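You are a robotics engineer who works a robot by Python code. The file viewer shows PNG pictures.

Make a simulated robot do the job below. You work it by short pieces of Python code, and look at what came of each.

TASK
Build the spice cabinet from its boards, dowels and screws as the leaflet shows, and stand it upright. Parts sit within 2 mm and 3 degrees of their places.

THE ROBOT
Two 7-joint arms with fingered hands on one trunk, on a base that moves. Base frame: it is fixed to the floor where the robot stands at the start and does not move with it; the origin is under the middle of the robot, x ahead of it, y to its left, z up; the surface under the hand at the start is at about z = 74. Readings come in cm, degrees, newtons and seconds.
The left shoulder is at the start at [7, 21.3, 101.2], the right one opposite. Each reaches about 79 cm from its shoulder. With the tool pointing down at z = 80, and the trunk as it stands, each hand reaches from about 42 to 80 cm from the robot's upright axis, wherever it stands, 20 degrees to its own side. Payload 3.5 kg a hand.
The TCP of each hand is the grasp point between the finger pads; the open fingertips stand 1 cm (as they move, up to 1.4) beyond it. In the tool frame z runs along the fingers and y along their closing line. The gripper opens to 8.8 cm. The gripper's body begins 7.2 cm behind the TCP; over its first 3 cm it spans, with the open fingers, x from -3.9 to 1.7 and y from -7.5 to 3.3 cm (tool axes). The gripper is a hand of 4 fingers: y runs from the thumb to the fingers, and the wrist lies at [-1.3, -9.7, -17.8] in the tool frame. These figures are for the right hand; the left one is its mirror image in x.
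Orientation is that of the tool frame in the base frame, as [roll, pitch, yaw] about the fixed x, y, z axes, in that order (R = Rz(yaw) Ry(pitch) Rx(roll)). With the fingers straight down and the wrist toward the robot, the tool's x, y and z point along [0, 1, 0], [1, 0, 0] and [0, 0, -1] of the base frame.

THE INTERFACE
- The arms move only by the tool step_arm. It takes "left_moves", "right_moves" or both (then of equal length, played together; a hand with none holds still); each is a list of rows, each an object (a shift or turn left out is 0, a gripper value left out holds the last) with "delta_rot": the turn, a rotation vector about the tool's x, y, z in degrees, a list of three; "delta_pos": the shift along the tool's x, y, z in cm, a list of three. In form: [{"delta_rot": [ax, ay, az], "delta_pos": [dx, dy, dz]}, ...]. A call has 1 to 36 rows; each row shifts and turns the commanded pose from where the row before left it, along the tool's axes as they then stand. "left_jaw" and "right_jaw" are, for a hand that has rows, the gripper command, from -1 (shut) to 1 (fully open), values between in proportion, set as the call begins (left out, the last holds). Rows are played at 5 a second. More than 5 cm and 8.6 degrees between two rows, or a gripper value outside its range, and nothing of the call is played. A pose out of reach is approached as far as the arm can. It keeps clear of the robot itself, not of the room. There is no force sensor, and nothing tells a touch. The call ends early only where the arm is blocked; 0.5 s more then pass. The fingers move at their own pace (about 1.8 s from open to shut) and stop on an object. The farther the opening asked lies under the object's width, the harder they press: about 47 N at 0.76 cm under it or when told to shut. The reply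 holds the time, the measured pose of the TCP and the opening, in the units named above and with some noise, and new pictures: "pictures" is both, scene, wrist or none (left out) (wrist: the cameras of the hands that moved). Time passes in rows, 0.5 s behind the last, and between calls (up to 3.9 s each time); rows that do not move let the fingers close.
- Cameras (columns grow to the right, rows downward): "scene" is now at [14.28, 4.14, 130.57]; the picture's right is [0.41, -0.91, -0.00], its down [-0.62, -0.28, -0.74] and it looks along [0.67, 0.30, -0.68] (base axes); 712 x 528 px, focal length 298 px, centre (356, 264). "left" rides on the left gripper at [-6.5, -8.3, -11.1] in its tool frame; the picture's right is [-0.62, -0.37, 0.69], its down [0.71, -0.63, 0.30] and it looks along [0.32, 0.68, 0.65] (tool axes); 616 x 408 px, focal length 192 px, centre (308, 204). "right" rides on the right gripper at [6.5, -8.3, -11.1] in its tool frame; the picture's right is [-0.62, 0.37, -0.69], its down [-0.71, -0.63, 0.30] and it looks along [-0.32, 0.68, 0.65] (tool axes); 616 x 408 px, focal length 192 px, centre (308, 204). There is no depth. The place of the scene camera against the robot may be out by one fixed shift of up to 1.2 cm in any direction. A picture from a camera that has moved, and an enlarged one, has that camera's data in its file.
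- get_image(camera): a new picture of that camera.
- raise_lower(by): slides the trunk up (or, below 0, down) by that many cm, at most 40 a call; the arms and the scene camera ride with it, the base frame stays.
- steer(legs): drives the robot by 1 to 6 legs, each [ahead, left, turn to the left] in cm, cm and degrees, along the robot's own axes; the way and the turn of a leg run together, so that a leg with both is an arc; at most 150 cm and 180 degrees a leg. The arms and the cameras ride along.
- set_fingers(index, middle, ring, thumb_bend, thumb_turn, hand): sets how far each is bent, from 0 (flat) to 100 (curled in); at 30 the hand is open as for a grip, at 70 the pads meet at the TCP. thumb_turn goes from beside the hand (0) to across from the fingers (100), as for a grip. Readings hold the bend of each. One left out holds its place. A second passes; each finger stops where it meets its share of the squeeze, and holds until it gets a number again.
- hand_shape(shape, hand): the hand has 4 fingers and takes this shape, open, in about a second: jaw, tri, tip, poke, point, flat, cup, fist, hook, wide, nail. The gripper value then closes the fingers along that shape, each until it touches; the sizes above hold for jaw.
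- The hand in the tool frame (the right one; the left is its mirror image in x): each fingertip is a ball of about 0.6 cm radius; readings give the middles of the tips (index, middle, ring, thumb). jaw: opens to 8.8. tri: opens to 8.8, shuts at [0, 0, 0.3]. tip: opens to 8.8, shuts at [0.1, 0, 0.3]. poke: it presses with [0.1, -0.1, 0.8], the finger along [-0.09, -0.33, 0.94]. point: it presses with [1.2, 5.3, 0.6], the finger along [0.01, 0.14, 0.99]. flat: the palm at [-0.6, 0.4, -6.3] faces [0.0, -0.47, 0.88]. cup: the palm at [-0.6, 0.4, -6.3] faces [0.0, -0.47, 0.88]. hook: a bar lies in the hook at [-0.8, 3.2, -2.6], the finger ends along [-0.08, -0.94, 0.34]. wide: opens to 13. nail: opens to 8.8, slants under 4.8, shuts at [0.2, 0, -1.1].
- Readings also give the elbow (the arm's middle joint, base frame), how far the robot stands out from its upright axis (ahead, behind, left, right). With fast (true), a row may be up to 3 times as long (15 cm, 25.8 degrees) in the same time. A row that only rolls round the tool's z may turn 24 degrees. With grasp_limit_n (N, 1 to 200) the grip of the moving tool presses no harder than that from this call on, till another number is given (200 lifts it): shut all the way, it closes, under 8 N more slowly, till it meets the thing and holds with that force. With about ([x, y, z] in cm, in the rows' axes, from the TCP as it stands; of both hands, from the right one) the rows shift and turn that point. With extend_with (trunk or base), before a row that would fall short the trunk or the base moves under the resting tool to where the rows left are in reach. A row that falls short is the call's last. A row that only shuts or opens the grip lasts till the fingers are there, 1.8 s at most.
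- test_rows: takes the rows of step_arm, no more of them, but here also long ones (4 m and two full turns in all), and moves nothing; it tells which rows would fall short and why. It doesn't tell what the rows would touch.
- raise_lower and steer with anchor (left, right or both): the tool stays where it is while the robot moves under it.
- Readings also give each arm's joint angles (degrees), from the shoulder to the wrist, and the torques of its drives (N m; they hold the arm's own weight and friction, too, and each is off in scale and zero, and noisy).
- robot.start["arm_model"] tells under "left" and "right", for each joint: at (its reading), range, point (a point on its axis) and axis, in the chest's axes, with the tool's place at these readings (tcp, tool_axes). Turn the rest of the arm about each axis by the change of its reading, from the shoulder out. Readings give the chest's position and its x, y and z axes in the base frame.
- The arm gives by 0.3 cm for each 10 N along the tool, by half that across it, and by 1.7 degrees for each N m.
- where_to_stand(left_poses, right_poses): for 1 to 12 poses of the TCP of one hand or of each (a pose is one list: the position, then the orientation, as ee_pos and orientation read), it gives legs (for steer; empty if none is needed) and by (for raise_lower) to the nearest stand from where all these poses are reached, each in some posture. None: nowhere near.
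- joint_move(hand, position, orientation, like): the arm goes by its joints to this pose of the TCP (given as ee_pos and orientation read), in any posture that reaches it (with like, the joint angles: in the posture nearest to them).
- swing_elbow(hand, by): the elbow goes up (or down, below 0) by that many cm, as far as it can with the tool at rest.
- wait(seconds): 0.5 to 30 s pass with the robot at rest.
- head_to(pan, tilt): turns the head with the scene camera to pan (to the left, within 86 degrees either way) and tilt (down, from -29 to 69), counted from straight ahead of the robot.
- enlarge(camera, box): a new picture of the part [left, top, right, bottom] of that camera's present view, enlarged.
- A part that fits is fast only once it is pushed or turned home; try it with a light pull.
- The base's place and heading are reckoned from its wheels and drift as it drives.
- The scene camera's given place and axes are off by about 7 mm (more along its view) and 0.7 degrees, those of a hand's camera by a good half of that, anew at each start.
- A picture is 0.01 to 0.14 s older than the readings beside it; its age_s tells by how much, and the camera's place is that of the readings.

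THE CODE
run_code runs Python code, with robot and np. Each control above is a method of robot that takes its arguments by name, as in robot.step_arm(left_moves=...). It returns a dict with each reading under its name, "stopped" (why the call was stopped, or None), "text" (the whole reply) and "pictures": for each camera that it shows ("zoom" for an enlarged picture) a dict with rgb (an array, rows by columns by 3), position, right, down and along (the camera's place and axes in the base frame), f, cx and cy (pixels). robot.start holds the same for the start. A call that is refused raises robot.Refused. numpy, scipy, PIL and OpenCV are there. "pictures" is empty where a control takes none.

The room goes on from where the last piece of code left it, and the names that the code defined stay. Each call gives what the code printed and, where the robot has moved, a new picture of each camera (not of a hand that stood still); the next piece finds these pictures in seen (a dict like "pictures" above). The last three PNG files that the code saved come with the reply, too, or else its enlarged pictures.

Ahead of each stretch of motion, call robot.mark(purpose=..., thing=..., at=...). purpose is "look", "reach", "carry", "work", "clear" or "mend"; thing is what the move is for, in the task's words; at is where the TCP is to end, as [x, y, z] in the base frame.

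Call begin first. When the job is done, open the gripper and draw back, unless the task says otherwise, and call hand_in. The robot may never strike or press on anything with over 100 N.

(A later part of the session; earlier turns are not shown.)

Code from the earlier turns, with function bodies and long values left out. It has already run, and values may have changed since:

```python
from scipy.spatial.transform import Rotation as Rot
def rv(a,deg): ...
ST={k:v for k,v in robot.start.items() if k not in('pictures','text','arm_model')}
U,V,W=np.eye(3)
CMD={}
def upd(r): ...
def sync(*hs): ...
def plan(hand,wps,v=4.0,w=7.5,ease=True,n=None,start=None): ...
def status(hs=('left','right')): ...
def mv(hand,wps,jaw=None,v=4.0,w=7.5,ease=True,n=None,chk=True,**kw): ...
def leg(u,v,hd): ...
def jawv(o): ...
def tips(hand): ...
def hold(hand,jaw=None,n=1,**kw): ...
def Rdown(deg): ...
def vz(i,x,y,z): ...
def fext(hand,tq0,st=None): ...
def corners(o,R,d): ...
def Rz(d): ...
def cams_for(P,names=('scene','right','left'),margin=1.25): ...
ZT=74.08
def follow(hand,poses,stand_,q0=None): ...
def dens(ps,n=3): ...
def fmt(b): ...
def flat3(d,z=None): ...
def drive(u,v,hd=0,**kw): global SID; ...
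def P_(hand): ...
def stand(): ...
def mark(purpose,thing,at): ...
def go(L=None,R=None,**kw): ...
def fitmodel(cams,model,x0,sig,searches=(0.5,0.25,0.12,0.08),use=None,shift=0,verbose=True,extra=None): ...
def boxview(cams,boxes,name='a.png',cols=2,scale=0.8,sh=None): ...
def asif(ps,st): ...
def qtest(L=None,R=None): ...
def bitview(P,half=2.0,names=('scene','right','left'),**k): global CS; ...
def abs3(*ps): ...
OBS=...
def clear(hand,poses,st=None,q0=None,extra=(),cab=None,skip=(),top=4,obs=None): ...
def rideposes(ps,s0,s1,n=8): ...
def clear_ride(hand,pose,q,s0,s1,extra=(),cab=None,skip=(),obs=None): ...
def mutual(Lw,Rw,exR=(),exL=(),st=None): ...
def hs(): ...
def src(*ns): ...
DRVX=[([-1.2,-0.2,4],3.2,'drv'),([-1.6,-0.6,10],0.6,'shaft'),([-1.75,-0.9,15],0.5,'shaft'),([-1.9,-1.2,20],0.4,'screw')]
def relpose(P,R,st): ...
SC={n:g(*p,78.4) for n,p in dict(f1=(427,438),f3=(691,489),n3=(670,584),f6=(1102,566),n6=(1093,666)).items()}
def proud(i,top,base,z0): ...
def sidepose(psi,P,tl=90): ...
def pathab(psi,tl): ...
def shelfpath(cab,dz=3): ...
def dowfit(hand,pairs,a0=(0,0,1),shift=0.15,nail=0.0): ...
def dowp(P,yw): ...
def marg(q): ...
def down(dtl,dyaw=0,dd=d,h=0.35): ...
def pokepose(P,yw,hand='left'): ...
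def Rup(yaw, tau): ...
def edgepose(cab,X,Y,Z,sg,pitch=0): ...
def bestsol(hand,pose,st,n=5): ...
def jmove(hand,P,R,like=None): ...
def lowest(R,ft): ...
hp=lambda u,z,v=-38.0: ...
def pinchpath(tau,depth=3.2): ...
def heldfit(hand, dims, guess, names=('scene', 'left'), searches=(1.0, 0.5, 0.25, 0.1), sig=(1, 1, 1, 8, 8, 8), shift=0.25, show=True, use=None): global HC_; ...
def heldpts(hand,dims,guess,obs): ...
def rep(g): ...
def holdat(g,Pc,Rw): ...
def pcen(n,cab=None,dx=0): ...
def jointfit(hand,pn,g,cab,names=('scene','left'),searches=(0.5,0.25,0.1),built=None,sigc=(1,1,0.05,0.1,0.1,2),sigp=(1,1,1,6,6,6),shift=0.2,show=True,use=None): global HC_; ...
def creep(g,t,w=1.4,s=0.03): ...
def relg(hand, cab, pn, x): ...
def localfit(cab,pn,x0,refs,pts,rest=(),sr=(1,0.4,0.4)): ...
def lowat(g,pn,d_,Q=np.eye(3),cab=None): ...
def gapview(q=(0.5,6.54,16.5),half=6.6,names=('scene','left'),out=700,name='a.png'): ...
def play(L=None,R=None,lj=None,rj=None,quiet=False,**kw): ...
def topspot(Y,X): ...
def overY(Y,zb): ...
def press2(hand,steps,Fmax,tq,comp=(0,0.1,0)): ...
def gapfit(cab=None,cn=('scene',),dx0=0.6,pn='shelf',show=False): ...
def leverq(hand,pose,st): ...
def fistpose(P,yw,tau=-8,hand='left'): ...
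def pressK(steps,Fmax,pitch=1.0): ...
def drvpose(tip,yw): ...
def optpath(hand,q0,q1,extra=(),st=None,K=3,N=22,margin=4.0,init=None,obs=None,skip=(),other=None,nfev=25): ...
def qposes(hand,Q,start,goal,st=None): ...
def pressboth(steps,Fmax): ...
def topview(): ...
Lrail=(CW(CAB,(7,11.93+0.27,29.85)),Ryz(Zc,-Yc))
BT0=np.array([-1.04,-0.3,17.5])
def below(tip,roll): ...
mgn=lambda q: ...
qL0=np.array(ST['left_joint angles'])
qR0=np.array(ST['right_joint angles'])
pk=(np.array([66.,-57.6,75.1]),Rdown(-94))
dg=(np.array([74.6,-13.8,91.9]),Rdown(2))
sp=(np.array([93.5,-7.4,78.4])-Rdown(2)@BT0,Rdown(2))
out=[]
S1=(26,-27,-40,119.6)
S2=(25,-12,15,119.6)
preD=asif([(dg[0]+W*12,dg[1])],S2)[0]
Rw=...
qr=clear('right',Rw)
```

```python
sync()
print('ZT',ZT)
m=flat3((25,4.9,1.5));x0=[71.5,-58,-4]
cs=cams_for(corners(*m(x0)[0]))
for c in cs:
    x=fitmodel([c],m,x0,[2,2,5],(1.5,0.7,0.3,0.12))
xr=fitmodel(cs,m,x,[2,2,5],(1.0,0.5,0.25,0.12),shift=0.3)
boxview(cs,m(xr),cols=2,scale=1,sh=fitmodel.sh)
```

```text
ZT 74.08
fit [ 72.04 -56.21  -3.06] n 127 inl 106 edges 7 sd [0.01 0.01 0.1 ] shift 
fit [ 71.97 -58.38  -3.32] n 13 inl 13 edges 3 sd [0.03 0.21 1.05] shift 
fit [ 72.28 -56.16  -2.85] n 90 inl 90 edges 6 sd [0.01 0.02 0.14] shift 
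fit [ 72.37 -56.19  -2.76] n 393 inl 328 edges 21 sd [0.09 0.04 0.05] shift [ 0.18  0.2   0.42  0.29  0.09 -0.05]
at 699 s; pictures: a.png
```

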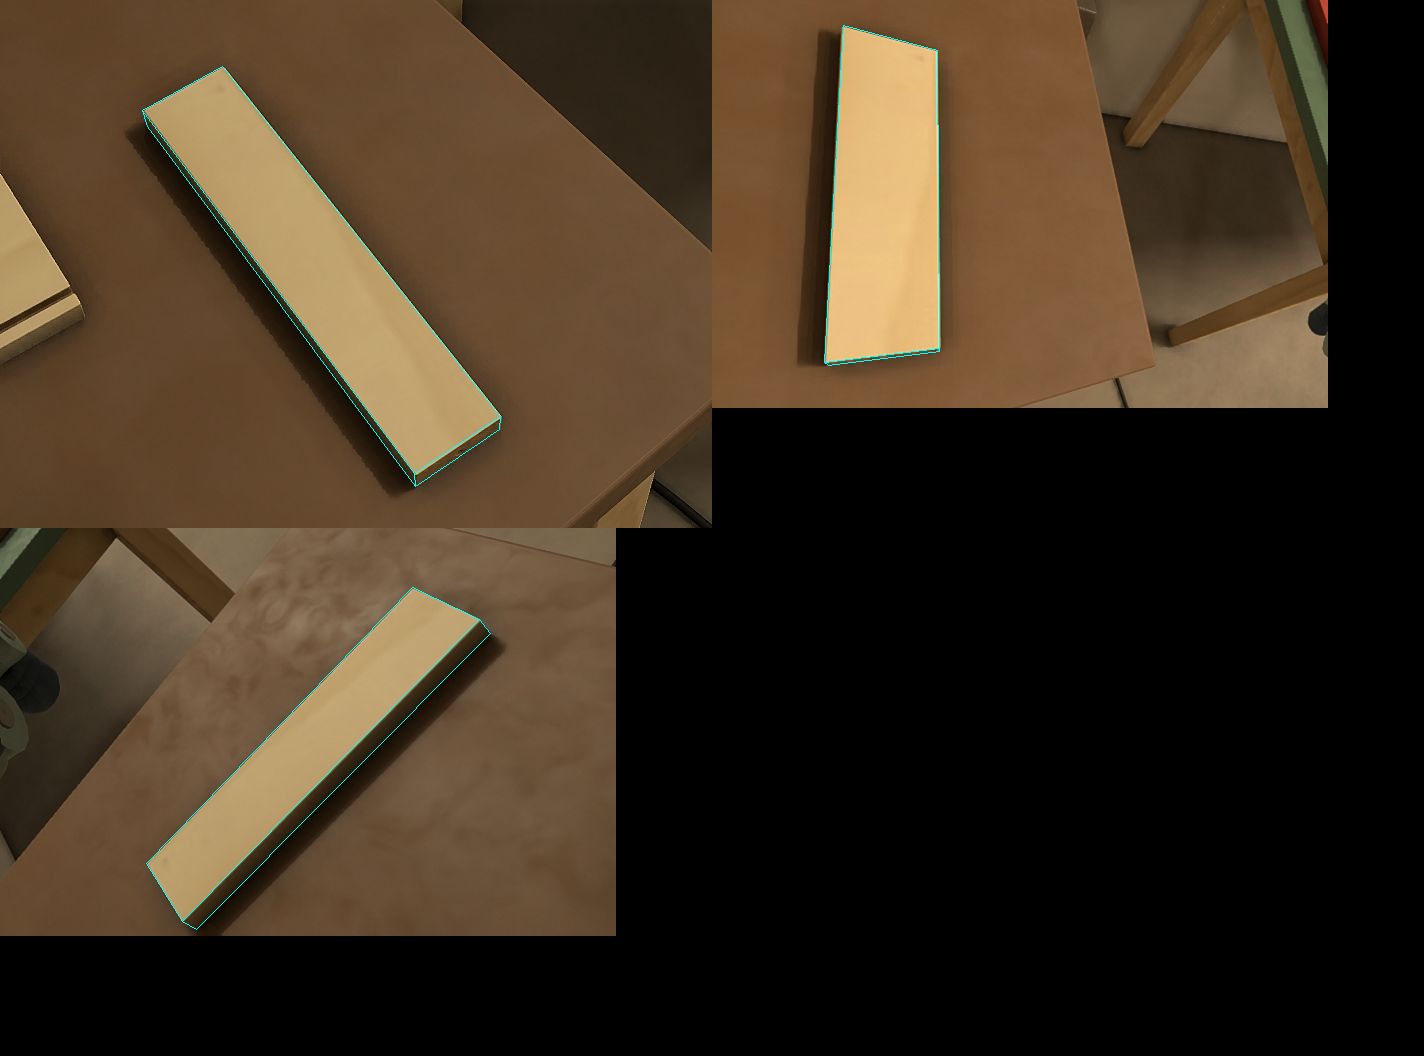

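```python
xr=np.array([72.3,-56.2,-2.9]);ar=Rz(xr[2])@U
Ppk=np.array([xr[0],xr[1],75.55])+ar*(9.5-12.5);Rpk=Rdown(xr[2]-90)
mark('reach','rail',Ppk)
upd(robot.hand_shape(shape='jaw',hand='left'));sync('left')
Lw=plan('left',[(Ppk+np.array([1.5,3,13]),Rot.from_matrix([CMD['left'][1],Rpk]).mean([0.2,0.8]).as_matrix()),(Ppk+W*3.5,Rpk)],v=4.3)
clear('left',Lw);mutual(Lw,[CMD['right']])
go(L=Lw,lj=jawv(6.6))
print(ST['left_fingertips']);print(tips('left'))
cs=cams_for(corners(*m(xr)[0]),('left',));x=fitmodel(cs,m,xr,[2,2,5],(0.7,0.3,0.12));boxview(cs,m(x),scale=1)
```

```text
left ikerr 0.0 [(4.0, 'table', 'tcp', 8), (13.1, 'drv', 'elbow', 8), (16.3, 'blue', 'elbow', 8), (22.2, 'leaf', 'wrist', 0)] q [83, 26, 60, 86, 19, 6, -88]
mutual (18.8, 'wrist', 'cam', 6)
left at [ 69.54 -56.    79.31] dev [0.23 0.04 0.26] rot [ 0.  -0.  -0.3] open 6.74 q [76, 29, 73, 85, 27, 9, -96]
[[-0.46, 3.94, 0.43], [0.86, 3.88, 0.27], [2.32, 4.04, 0.01], [0.02, -4.12, 0.29]]
[[ 68.86 -59.91  78.88]
 [ 70.18 -59.93  79.04]
 [ 71.63 -60.17  79.3 ]
 [ 69.79 -51.89  79.02]]
fit [ 72.15 -56.4   -2.84] n 91 inl 87 edges 6 sd [0.01 0.01 0.08] shift
at 703 s; pictures: scene, left, a.png
```

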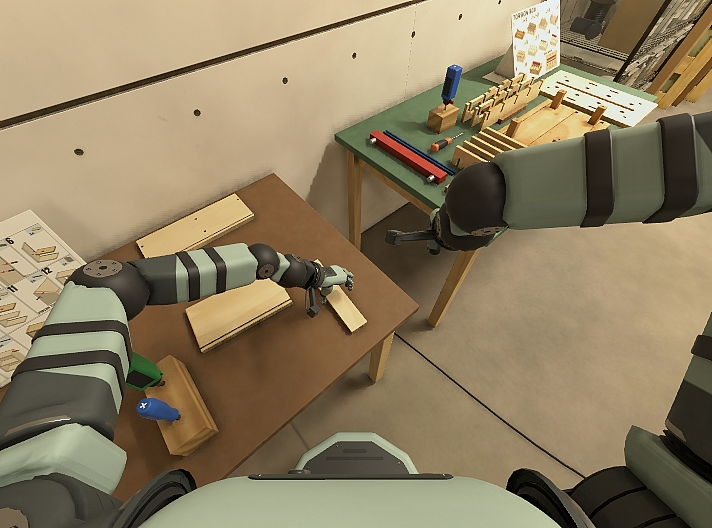

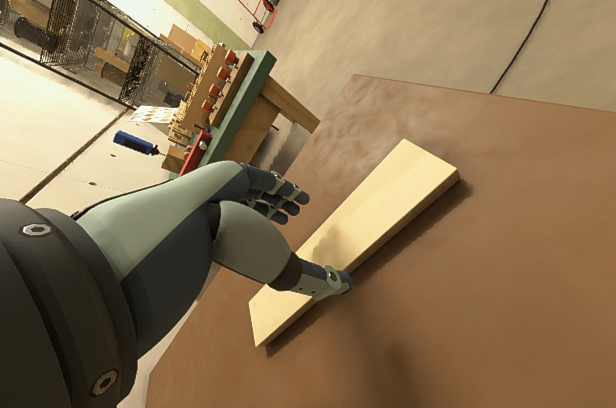

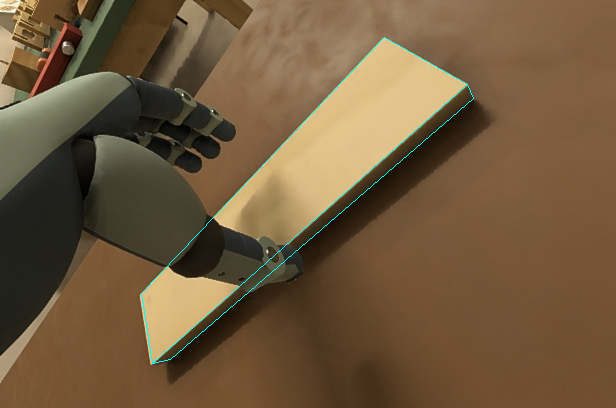

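```python
tq=np.array(ST['left_joint torques'])
mv('left',[CMD['left'][0]*[1,1,0]+[-0.05,-0.2,75.0]],v=1.8)
print(fext('left',tq),tips('left'))
hold('left',jaw=-1,grasp_limit_n=200)
print(ST['left_fingertips'],fext('left',tq))
cs=cams_for(corners(*m(xr)[0]),('left',));x=fitmodel(cs,m,xr,[2,2,5],(0.7,0.3,0.12));boxview(cs,m(x),scale=1)
```

```text
left at [ 69.38 -56.16  75.22] dev [0.13 0.09 0.22] rot [ 0.   0.1 -0.4] open 6.74 q [71, 26, 72, 78, 23, 7, -99]
[-0.11  2.04  2.86] [[ 68.7  -60.07  74.79]
 [ 70.02 -60.09  74.95]
 [ 71.47 -60.33  75.21]
 [ 69.64 -52.05  74.93]]
left at [ 69.4  -56.15  75.24] dev [0.15 0.1  0.24] rot [ 0.   0.1 -0.4] open 3.24 q [71, 26, 72, 78, 23, 7, -99]
[[-0.26, 2.82, 0.26], [0.9, 2.75, 0.25], [2.29, 2.67, -0.02], [-0.31, -2.86, 0.35]] [0.15 0.99 1.09]
fit [ 72.08 -56.16   1.76] n 64 inl 47 edges 5 sd [0.01 0.02 0.12] shift
at 706 s; pictures: scene, left, a.png
```

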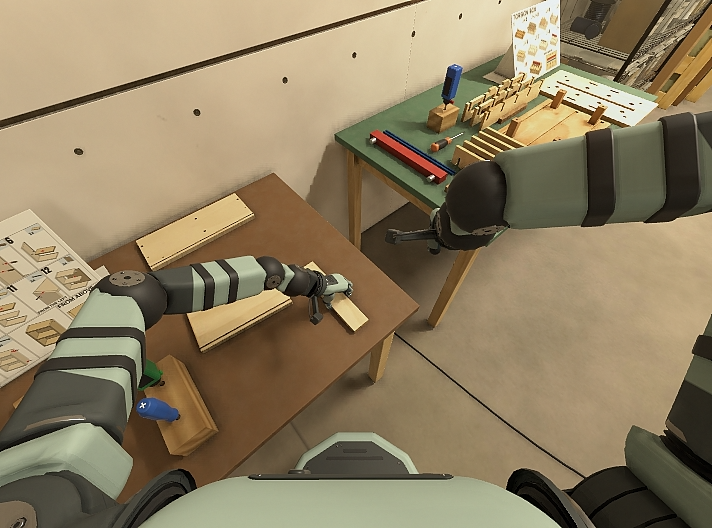

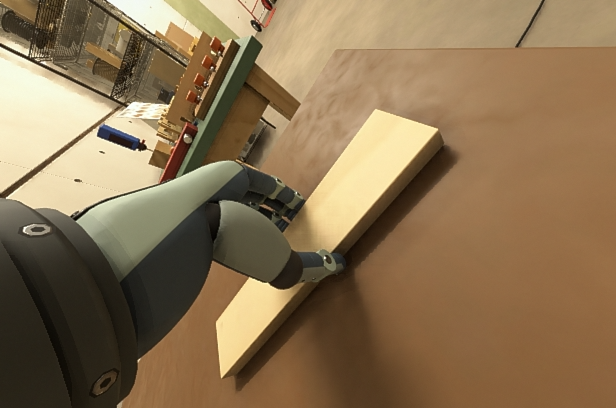

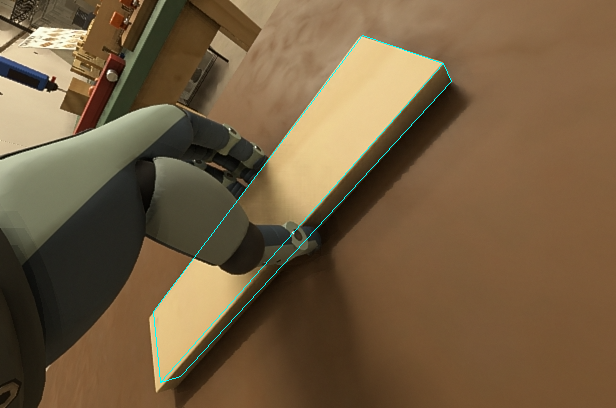

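```python
DR=np.array([25,1.5,4.9])
p,R=P_('left');Rw=np.c_[Rz(1.8)@U,W,-Rz(1.8)@V]
gR=(R.T@(np.array([72.1,-56.16,74.83])-p),R.T@Rw);print(gR[0],np.linalg.det(Rw))
gR=heldfit('left',DR,gR,names=('scene','left','right'));print(gR[1].round(3));print(ST['left_fingertips'])
```

```text
[ 2.7  -0.14  0.41] 1.0000000000000002
fit [ 72.06 -55.83  74.99  -0.61   0.09   0.72] n 293 inl 270 edges 20 sd [0.09 0.05 0.08 0.39 0.11 0.06] shift [-0.09  0.16 -0.21  0.04  0.24  0.21]
in hand [ 2.64 -0.47  0.24] [-0.6 -0.1 -0.7]
[[ 0.99 -0.    0.1 ]
 [-0.1  -0.01  0.99]
 [ 0.   -1.   -0.01]]
[[-0.26, 2.82, 0.26], [0.9, 2.75, 0.25], [2.29, 2.67, -0.02], [-0.31, -2.86, 0.35]]
at 706 s; pictures: a.png
```

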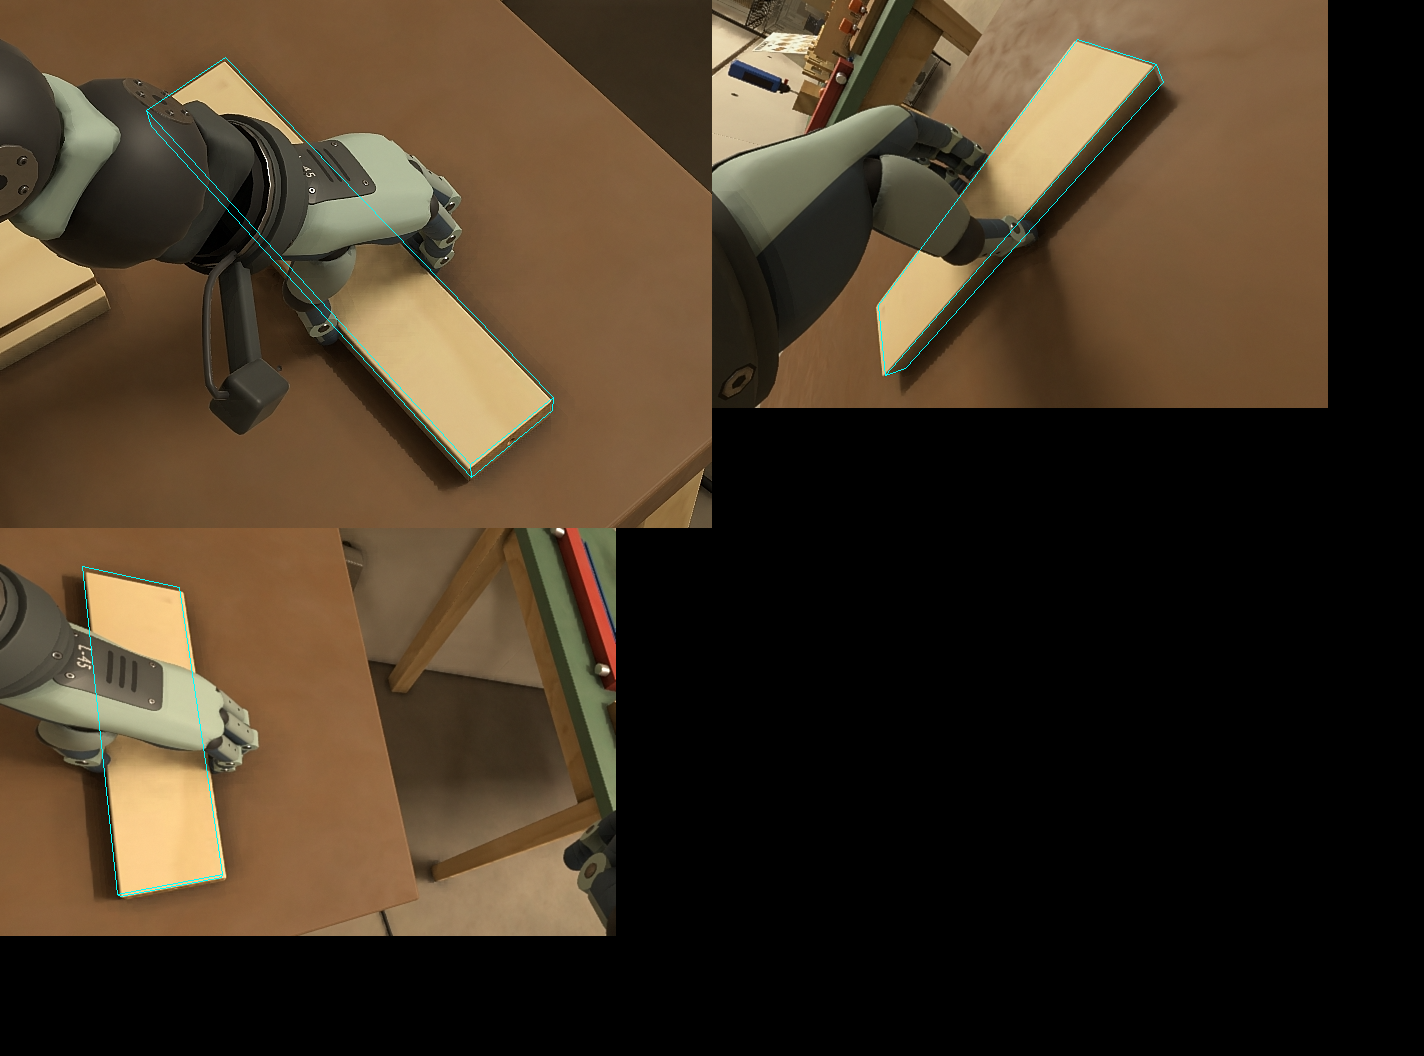

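```python
qa=np.array(ST['left_joint angles'])
def railx(g): return [(g[0]+g[1][:,0]*s,2.0,'rail') for s in (-11,-6,6,11)]
for (x_,y_,z_) in ((45,25,114),(42,30,114),(40,20,116),(45,25,120),(48,32,116)):
  for az in (-45,-30,-15,0):
    for pit in (45,90):
      Rr=Rz(az)@rv(V,-pit)@Rdown(-90)
      ps=relpose((x_,y_,z_),Rr,stand())
      b=follow('left',dens([CMD['left'],(CMD['left'][0]+W*8,CMD['left'][1]),ps],6),stand(),q0=qa)
      print((x_,y_,z_),az,pit,fmt(b))
```

```text
(45, 25, 114) -45 45 10.9 q [159, 57, 14, 101, 7, -69, -160] el [67, -1, 134]
(45, 25, 114) -45 90 -1.4 q [149, 74, 2, 104, -43, -61, -167] el [68, 3, 125]
(45, 25, 114) -30 45 5.6 q [141, 76, 57, 109, 48, -49, -166] el [68, 3, 126]
(45, 25, 114) -30 90 -5.4 q [98, 97, 73, 119, -2, -44, -171] el [63, 9, 119]
(45, 25, 114) -15 45 19.7 q [132, 83, 72, 119, 50, -33, -152] el [67, 4, 123]
(45, 25, 114) -15 90 -5.8 q [100, 103, 71, 132, -2, -23, -171] el [60, 10, 118]
(45, 25, 114) 0 45 14.6 q [130, 85, 77, 128, 52, -17, -137] el [67, 5, 123]
(45, 25, 114) 0 90 -6.7 q [112, 106, 59, 142, -1, 1, -171] el [59, 11, 116]
(42, 30, 114) -45 45 -1.4 q [169, 55, -7, 101, -5, -75, -159] el [65, 0, 136]
(42, 30, 114) -45 90 -3.6 q [62, 95, 105, 104, -11, -73, -171] el [64, 8, 121]
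(42, 30, 114) -30 45 -2.8 q [142, 84, 62, 106, 66, -53, -171] el [67, 5, 124]
(42, 30, 114) -30 90 -3.6 q [60, 104, 102, 116, -17, -54, -171] el [60, 10, 123]
(42, 30, 114) -15 45 10.5 q [128, 91, 81, 117, 62, -39, -162] el [65, 7, 121]
(42, 30, 114) -15 90 -5.1 q [75, 111, 88, 129, -11, -35, -171] el [57, 12, 122]
(42, 30, 114) 0 45 13.3 q [127, 95, 85, 127, 60, -25, -145] el [64, 8, 120]
(42, 30, 114) 0 90 -6.4 q [102, 118, 71, 140, 1, -13, -171] el [54, 13, 117]
(40, 20, 116) -45 45 5.6 q [141, 74, 60, 115, 47, -57, -166] el [68, 2, 127]
(40, 20, 116) -45 90 -4.8 q [106, 96, 70, 124, 2, -53, -171] el [64, 8, 119]
(40, 20, 116) -30 45 16.7 q [133, 81, 76, 124, 49, -43, -152] el [67, 4, 124]
(40, 20, 116) -30 90 -5.0 q [107, 104, 71, 136, 4, -34, -171] el [60, 10, 118]
(40, 20, 116) -15 45 9.6 q [131, 85, 82, 133, 50, -28, -137] el [67, 5, 123]
(40, 20, 116) -15 90 -5.6 q [113, 110, 65, 143, 6, -13, -171] el [58, 12, 116]
(40, 20, 116) 0 45 2.6 q [133, 84, 86, 141, 54, -14, -120] el [67, 5, 124]
(40, 20, 116) 0 90 -13.1 q [105, 114, 62, 143, -5, 9, -171] el [55, 13, 116]
(45, 25, 120) -45 45 9.1 q [161, 58, 24, 97, 18, -75, -160] el [66, -1, 135]
(45, 25, 120) -45 90 -2.0 q [126, 89, 55, 107, -1, -64, -171] el [66, 6, 120]
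(45, 25, 120) -30 45 8.6 q [145, 72, 62, 104, 53, -55, -163] el [68, 2, 128]
(45, 25, 120) -30 90 -2.7 q [109, 97, 77, 120, 5, -44, -171] el [63, 9, 119]
(45, 25, 120) -15 45 21.7 q [136, 78, 78, 113, 56, -38, -149] el [68, 3, 126]
(45, 25, 120) -15 90 -2.5 q [112, 103, 76, 132, 8, -23, -171] el [61, 10, 118]
(45, 25, 120) 0 45 17.2 q [135, 80, 84, 122, 58, -23, -133] el [67, 4, 125]
(45, 25, 120) 0 90 -1.9 q [119, 105, 71, 143, 12, 1, -171] el [60, 10, 117]
(48, 32, 116) -45 45 19.8 q [150, 53, 6, 80, -32, -84, -136] el [68, -4, 134]
(48, 32, 116) -45 90 2.6 q [112, 77, 44, 81, -60, -75, -143] el [70, 2, 121]
(48, 32, 116) -30 45 7.3 q [162, 63, 17, 92, 25, -67, -165] el [66, 1, 133]
(48, 32, 116) -30 90 -3.9 q [97, 94, 78, 103, -2, -58, -171] el [64, 8, 119]
(48, 32, 116) -15 45 5.3 q [140, 79, 62, 100, 57, -44, -167] el [68, 3, 125]
(48, 32, 116) -15 90 -3.9 q [88, 101, 86, 116, -4, -37, -171] el [61, 10, 120]
(48, 32, 116) 0 45 21.0 q [133, 84, 76, 111, 57, -27, -151] el [67, 5, 123]
(48, 32, 116) 0 90 -4.5 q [96, 105, 79, 128, -2, -14, -171] el [59, 11, 119]
at 706 s; pictures: none, as the robot has not moved
```

```python
wL=relpose((48,26,108),Rdown(-65),stand())
Lw=plan('left',[CMD['left'][0]+W*4,wL],v=4.0)
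ql=clear('left',Lw[2:],extra=railx(gR));mutual(Lw,[CMD['right']],exL=railx(gR))
clear_ride('left',wL,ql,stand(),S2,extra=railx(gR));clear_ride('right',CMD['right'],np.array(ST['right_joint angles']),stand(),S2)
mark('carry','rail',Lrail[0])
go(L=Lw)
print(ST['left_fingertips'])
g2=heldfit('left',DR,gR,names=('left',),shift=0)
```

```text
left ikerr 0.0 [(7.8, 'table', 'rail', 0), (13.1, 'drv', 'elbow', 0), (16.6, 'blue', 'elbow', 0), (23.1, 'leaf', 'rail', 9)] q [130, 62, 60, 99, 55, -34, -105]
mutual (16.7, 'wrist', 'cam', 3)
left ride [(4.9, 'shelf', 'rail', 13), (5.0, 'bot', 'rail', 13), (6.4, 'leaf', 'rail', 4), (9.1, 'drv', 'rail', 5)]
right ride [(6.1, 'drv', 'tcp', 13), (11.3, 'blue', 'tcp', 12), (21.2, 'block', 'tcp', 12), (22.3, 'leaf', 'hand', 13)]
left at [ 79.96 -36.9  108.11] dev [0.24 0.03 0.11] rot [-0.  -0.1  0.1] open 2.96 q [116, 63, 81, 97, 67, -30, -110]
[[-0.71, 2.51, 0.27], [0.97, 2.53, 0.23], [2.29, 2.67, -0.02], [0.04, -2.97, 0.27]]
fit [ 82.91 -37.11 108.03   1.04   3.34  -5.6 ] n 122 inl 109 edges 7 sd [0.04 0.03 0.04 0.52 0.23 0.19] shift 
in hand [ 2.92 -0.5   0.08] [ 0.2 -3.5  5.6]
at 709 s; pictures: scene, left, a.png
```

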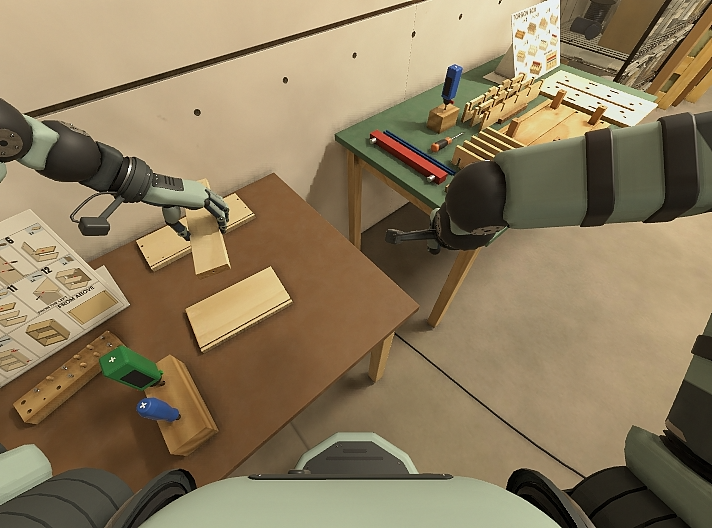

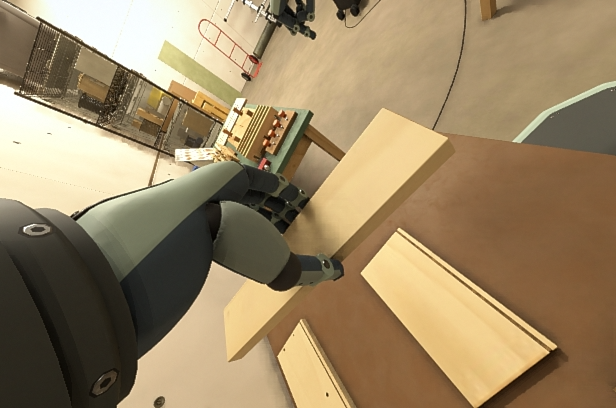

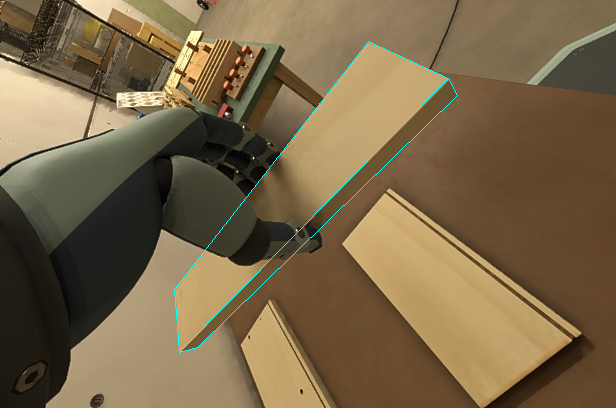

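```python
gR=g2;mark('reach','screwdriver',dg[0])
drive(*S2[:3]);upd(robot.head_to(pan=0,tilt=50))
print(ST['left_fingertips'],ST['time_s'])
g2=heldfit('left',DR,gR,names=('left',),shift=0)
```

```text
stand [ 24.88 -11.97  13.71 119.92] None
[[-0.4, 2.54, 0.27], [0.84, 2.63, 0.33], [2.29, 2.5, 0.03], [-0.17, -2.98, 0.15]] 713.7
fit [ 67.35  27.29 108.06  -0.25   0.7    4.4 ] n 118 inl 118 edges 6 sd [0.02 0.05 0.04 0.3  0.44 0.25] shift 
in hand [ 2.96 -0.88  0.06] [ 0.2 -0.7 -4.4]
at 714 s; pictures: scene, right, left, a.png
```

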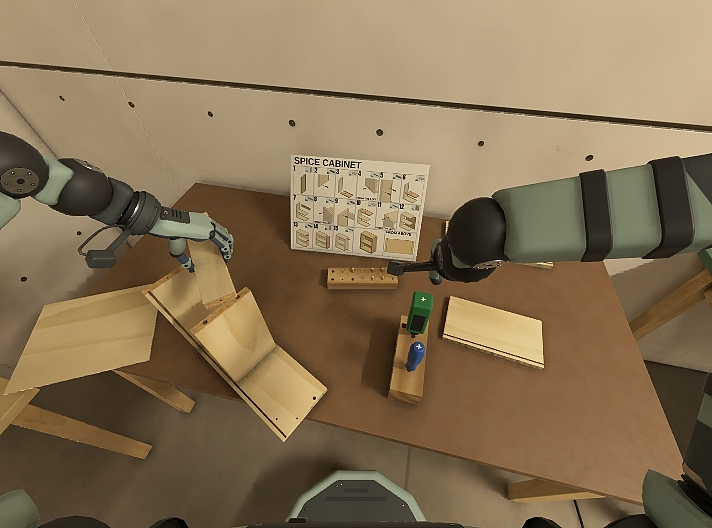

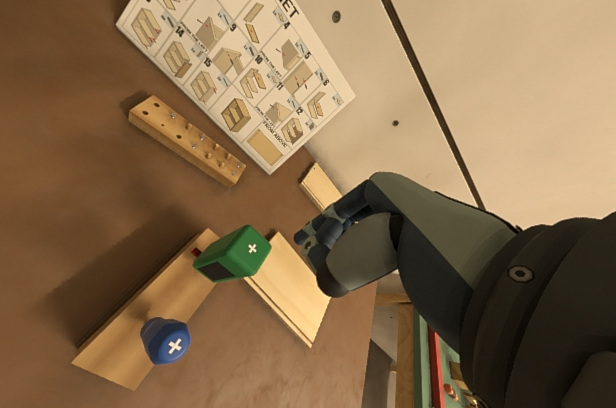

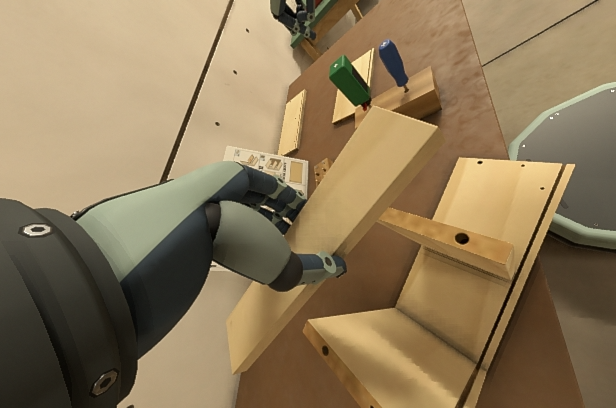

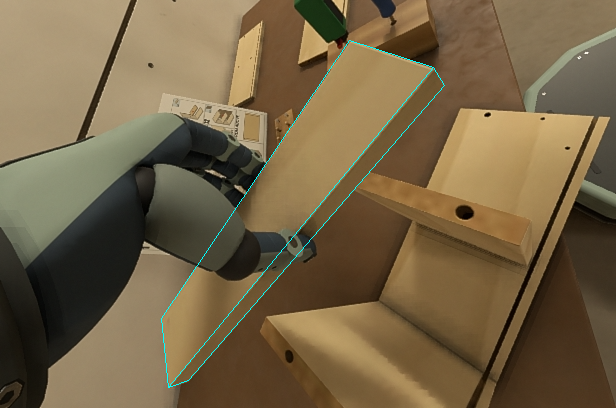

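```python
gR=g2;sync('right')
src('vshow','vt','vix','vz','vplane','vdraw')
bitview(np.array([74.4,-14.5,89.]),half=9,names=('scene','right','left'))
```

```text
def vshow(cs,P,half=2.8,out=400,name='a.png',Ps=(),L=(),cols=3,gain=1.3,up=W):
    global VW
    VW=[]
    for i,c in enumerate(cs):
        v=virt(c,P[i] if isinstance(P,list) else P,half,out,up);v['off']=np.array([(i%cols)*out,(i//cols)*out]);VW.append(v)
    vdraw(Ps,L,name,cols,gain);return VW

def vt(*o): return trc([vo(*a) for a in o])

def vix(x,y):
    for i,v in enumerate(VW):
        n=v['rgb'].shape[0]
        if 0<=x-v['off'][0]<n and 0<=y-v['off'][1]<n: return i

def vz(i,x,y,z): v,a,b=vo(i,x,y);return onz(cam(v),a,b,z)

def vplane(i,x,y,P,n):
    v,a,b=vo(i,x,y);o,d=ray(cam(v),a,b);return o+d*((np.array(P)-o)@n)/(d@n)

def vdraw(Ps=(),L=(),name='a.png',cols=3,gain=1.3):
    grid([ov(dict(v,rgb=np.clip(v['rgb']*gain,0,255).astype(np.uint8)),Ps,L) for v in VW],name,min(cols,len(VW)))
at 714 s; pictures: a.png
```

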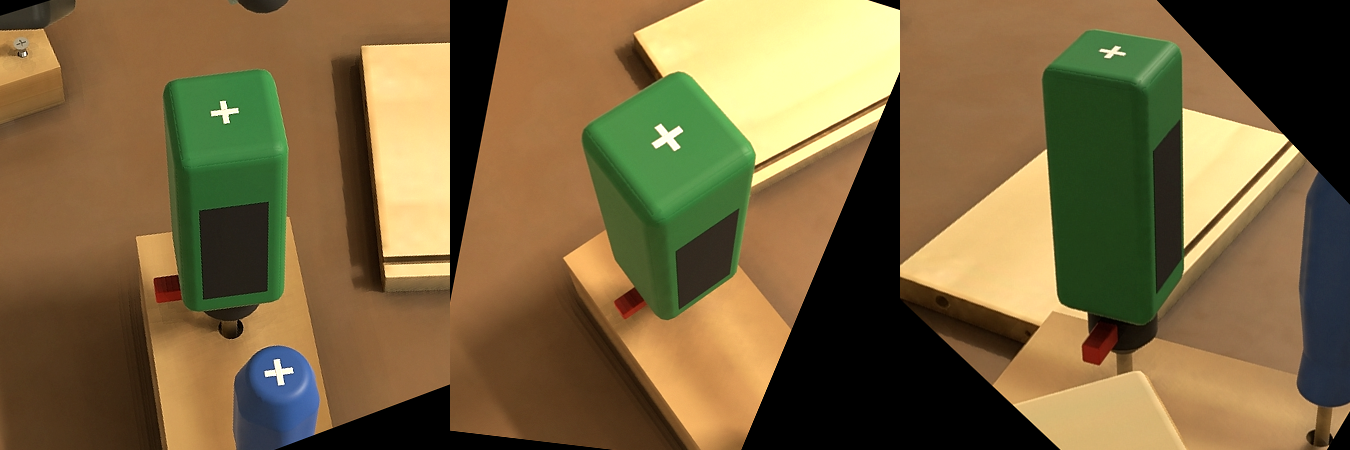

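```python
T=abs3((224,112),(667,137),(1112,52))
print(vz(0,224,112,96.5),vz(1,667,137,96.5),vz(0,231,329,81.4))
a=vz(1,654,146,T[2]);b=vz(1,681,128,T[2]);c=vz(1,659,125,T[2]);d=vz(1,675,150,T[2]);print(np.degrees(np.arctan2(*(b-a)[[1,0]])),np.degrees(np.arctan2(*(c-d)[[1,0]])))
a=vz(0,211,114,T[2]);b=vz(0,238,111,T[2]);print(np.degrees(np.arctan2(*(b-a)[[1,0]])))
for px in ((584,133),(680,71),(755,150),(660,216)): print(vz(1,*px,T[2]-0.3))
status()
```

```text
abs (array([ 74.6 , -14.34,  96.48]), array([0.17, 0.3 , 0.26]))
[ 74.6  -14.51  96.5 ] [ 74.3  -14.15  96.5 ] [ 73.7  -14.69  81.4 ]
-88.31223419051781 -6.275092524411147
-90.38055904842493
[ 76.05 -12.27  96.18]
[ 76.16 -15.98  96.18]
[ 72.53 -16.16  96.18]
[ 72.43 -12.56  96.18]
left at [ 65.59  24.75 108.12] dev [0.25 0.08 0.12] rot [-0.1  0.1 -0.1] open 2.98 q [116, 63, 81, 97, 67, -30, -110]
right at [ 74.47 -14.81 103.95] dev [0. 0. 0.] rot [0. 0. 0.] open 0.03 q [135, 25, 54, 124, 67, 10, 16]
at 714 s; pictures: none, as the robot has not moved
```

```python
dg=(np.array([74.3,-13.7,91.9]),Rdown(1))
mark('reach','screwdriver',dg[0])
upd(robot.hand_shape(shape='jaw',hand='right'));sync('right')
tq=np.array(ST['right_joint torques'])
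mv('right',[(dg[0]+W*6.5,dg[1]),dg],jaw=jawv(7.4),v=2.6)
print(fext('right',tq),tips('right'))
bitview(np.array([74.4,-14.4,92.]),half=7,names=('scene','right','left'))
```

```text
right at [ 74.29 -13.75  91.91] dev [-0.01 -0.05  0.01] rot [-0.1 -0.  -0.2] open 7.6 q [116, 17, 47, 120, 61, 29, 21]
[ 4.3   2.29 -7.01] [[ 78.63 -13.17  91.59]
 [ 78.61 -14.58  91.59]
 [ 78.68 -16.    91.93]
 [ 69.85 -13.84  91.64]]
at 717 s; pictures: scene, right, a.png
```

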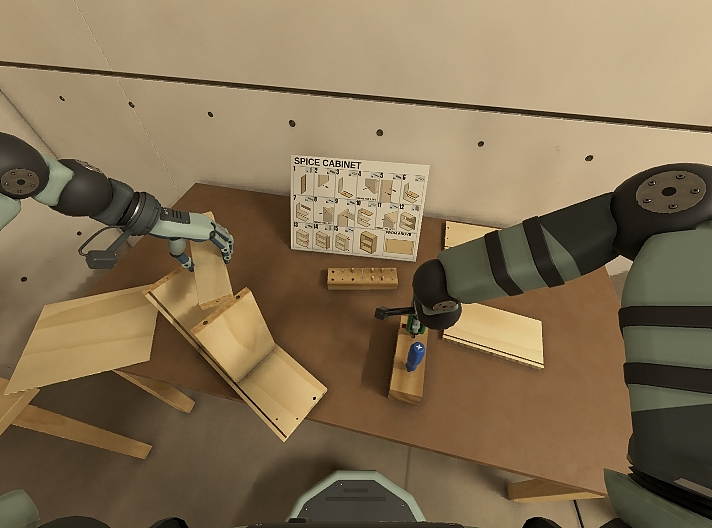

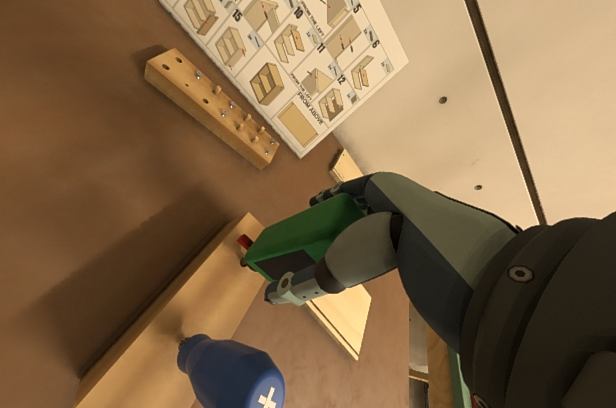

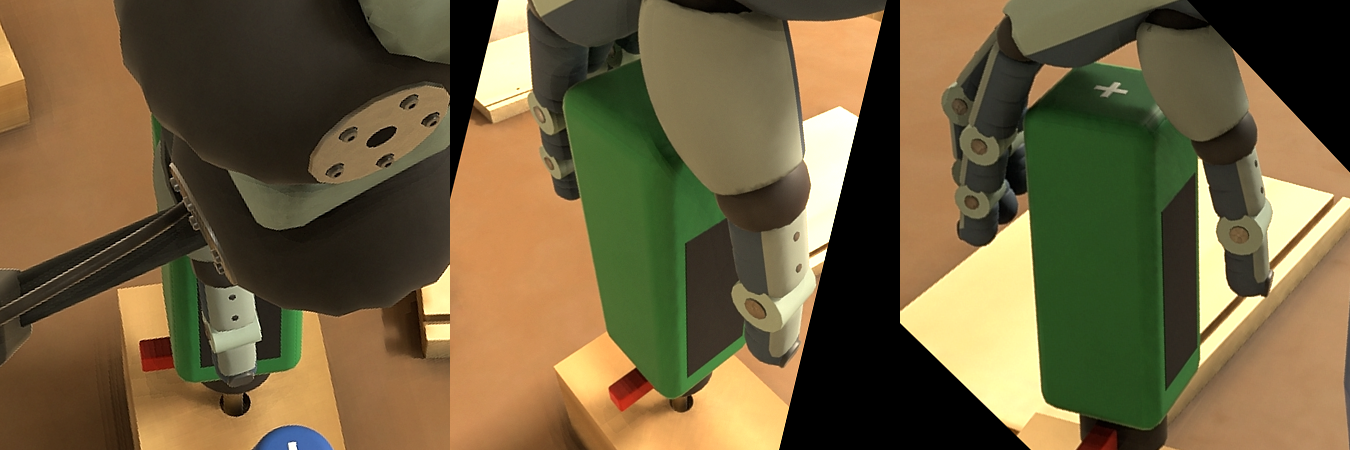

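```python
hold('right',jaw=-1,grasp_limit_n=200)
print(ST['right_fingertips'],SC)
bitview(np.array([94.,-4,78.]),half=7,names=('scene','right','left'))
```

```text
right at [ 74.29 -13.76  91.95] dev [-0.01 -0.06  0.05] rot [-0.1 -0.  -0.2] open 4.41 q [116, 17, 47, 120, 61, 29, 21]
[[0.51, 2.98, 0.43], [-0.95, 2.28, 0.37], [-2.39, 2.29, -0.08], [0.01, -3.01, 0.34]] {'f1': array([93.21,  7.85, 78.4 ]), 'f3': array([94.47,  1.99, 78.4 ]), 'n3': array([91.58,  1.34, 78.4 ]), 'f6': array([96.44, -6.76, 78.4 ]), 'n6': array([93.54, -7.43, 78.4 ])}
at 719 s; pictures: scene, right, a.png
```

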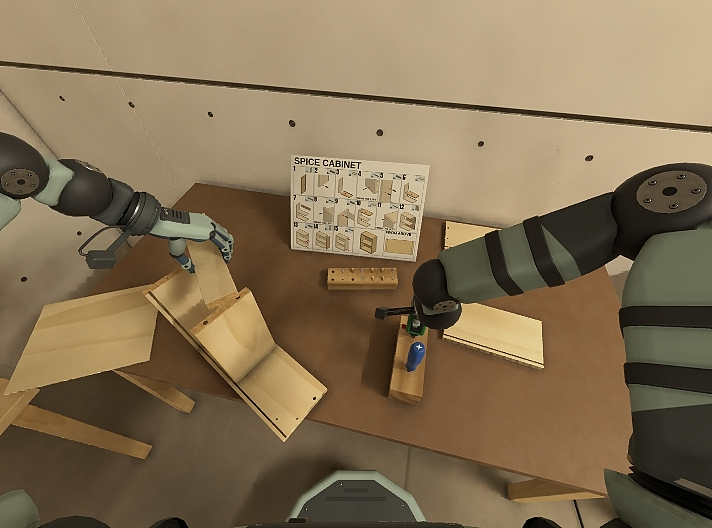

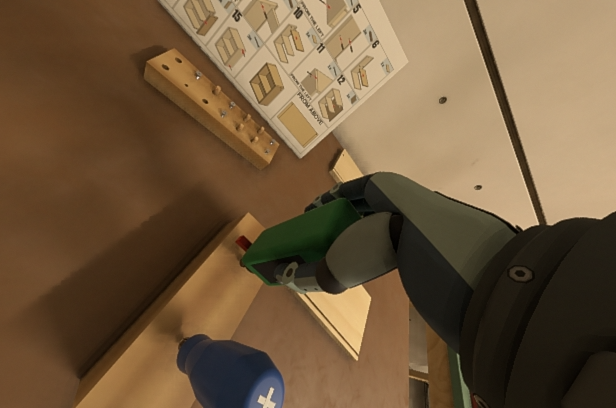

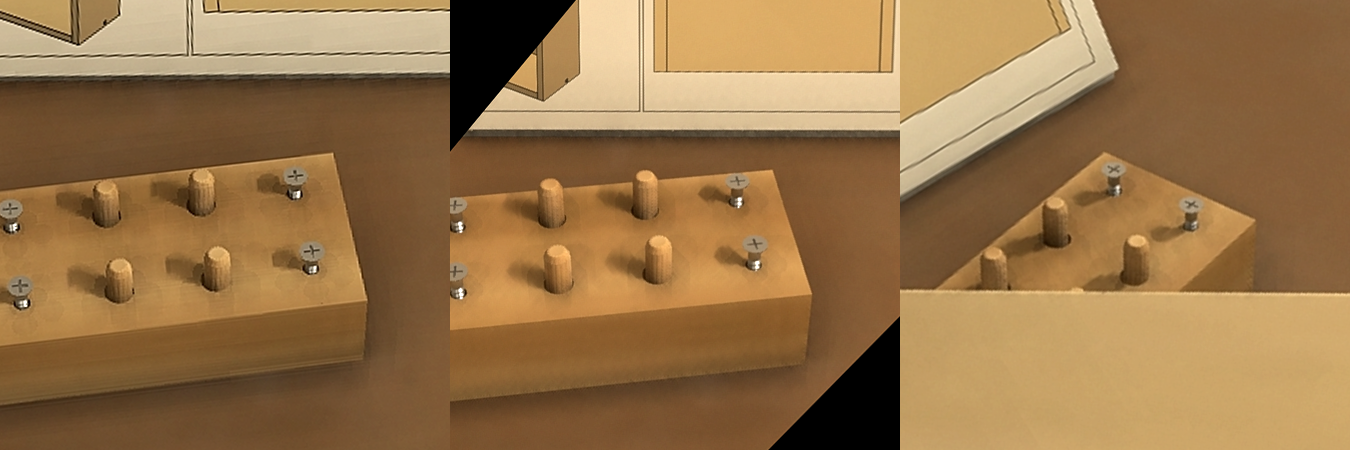

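```python
sc=abs3((311,251),(755,245),(1190,205));print(vz(0,311,251,78.4),vz(1,755,245,78.4))
BT=BT0.copy();BA=np.array([-0.02,0,1.]);BA/=np.linalg.norm(BA)
OBS_drv=OBS.pop('drv')
sc[2]=78.4
t1=drvpose(sc+W*2.0,8)
Rw=plan('right',[CMD['right'][0]+W*5,CMD['right'][0]+W*9.5+[0.3,0,0],(t1[0]+[-7,-2,4],t1[1]),t1],v=3.2)
clear('right',Rw[4:],extra=DRVX[:3]);print(qtest(R=Rw))
mark('reach','screw',t1[0])
go(R=Rw)
print(ST['right_fingertips'])
bitview(sc+W*1.2,half=2.5)
```

```text
abs (array([93.8 , -6.62, 77.48]), array([0.19, 0.11, 0.09]))
[92.9  -6.77 78.4 ] [92.88 -6.55 78.4 ]
right ikerr 0.0 [(2.6, 'leaf', 'hand', 7), (3.6, 'rack', 'shaft', 7), (4.7, 'block', 'shaft', 0), (6.7, 'blue', 'drv', 0)] q [109, 4, 45, 57, 44, -5, -22]
(True, 'every row is in reach ')
right at [94.11 -5.91 98.16] dev [ 0.11 -0.02  0.24] rot [-0.  -0.3 -0.3] open 0.01 q [110, 5, 45, 60, 44, -4, -21]
[[0.45, -0.84, -0.14], [-0.83, -0.77, -0.34], [-2.25, 0.15, 0.02], [-0.05, 1.71, -0.92]]
at 722 s; pictures: scene, right, a.png
```

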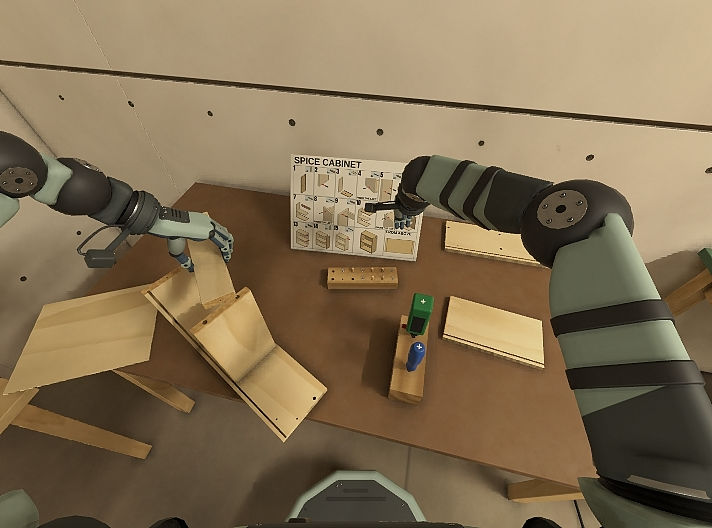

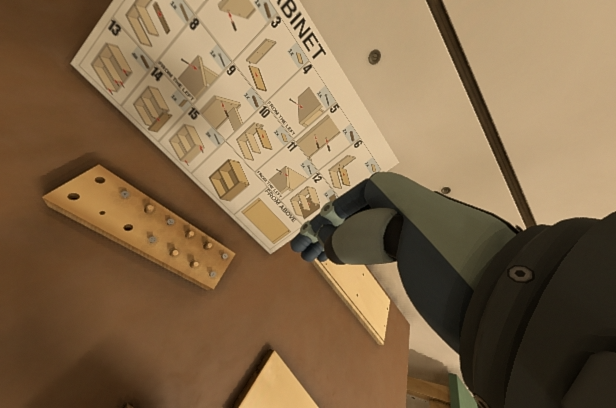

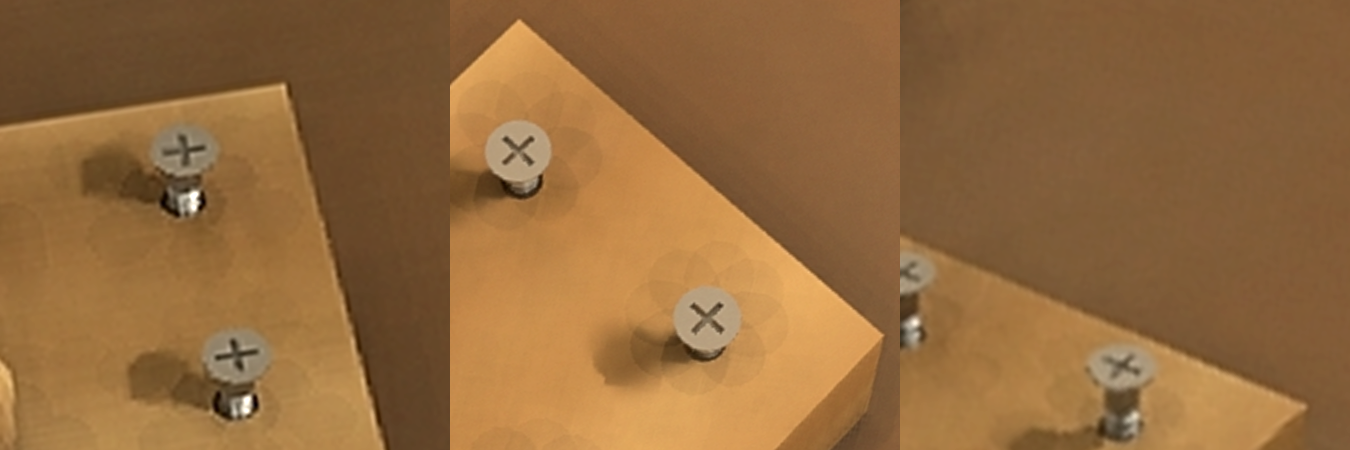

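```python
OBS['drv']=OBS_drv
bitview(np.array([74.4,-14.5,89.]),half=9,names=('scene','left'))
```

```text
at 722 s; pictures: a.png
```

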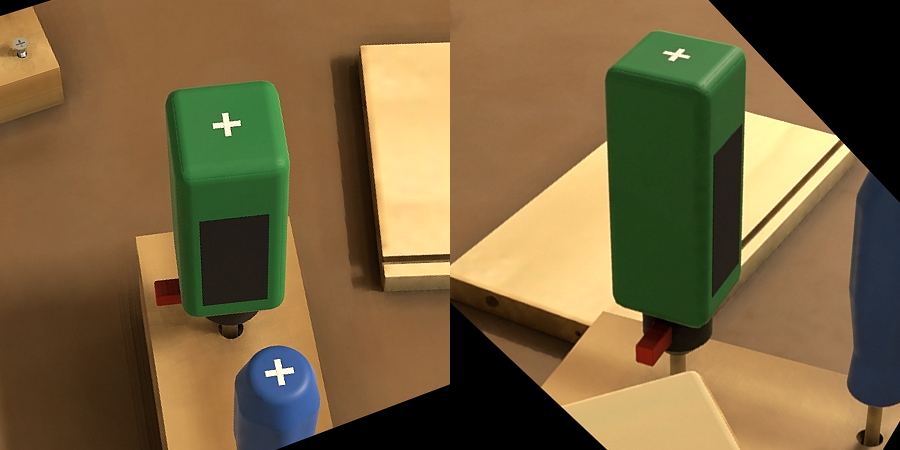

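```python
print(vz(0,227,124,96.5));abs3((227,124),(676,56))
dg=(np.array([74.0,-13.75,92.7]),Rdown(1))
mark('mend','screwdriver',dg[0])
Rw=plan('right',[(np.array([86,-10,102.]),Rdown(5)),(dg[0]+[1,0.2,9],dg[1]),(dg[0]+W*5.5,dg[1]),dg],v=3.2)
go(R=Rw,rj=jawv(7.0))
hold('right',jaw=-1,grasp_limit_n=200)
print(ST['right_fingertips'])
bitview(np.array([74.2,-14.4,93.]),half=6,names=('scene','right','left'))
```

```text
[ 74.06 -14.54  96.5 ]
abs (array([ 74.27, -14.55,  96.38]), array([0.11, 0.11]))
right at [ 74.   -13.87  92.93] dev [-0.   -0.12  0.23] rot [-0.1 -0.   0.2] open 6.96 q [118, 18, 48, 121, 62, 28, 21]
right at [ 74.01 -13.83  92.89] dev [ 0.01 -0.08  0.19] rot [-0.1 -0.   0.2] open 2.49 q [118, 18, 48, 121, 62, 28, 21]
[[0.32, 2.25, 0.29], [-0.87, 2.1, 0.3], [-2.25, 2.0, 0.04], [0.32, -2.58, 0.3]]
at 728 s; pictures: scene, right, left, a.png
```

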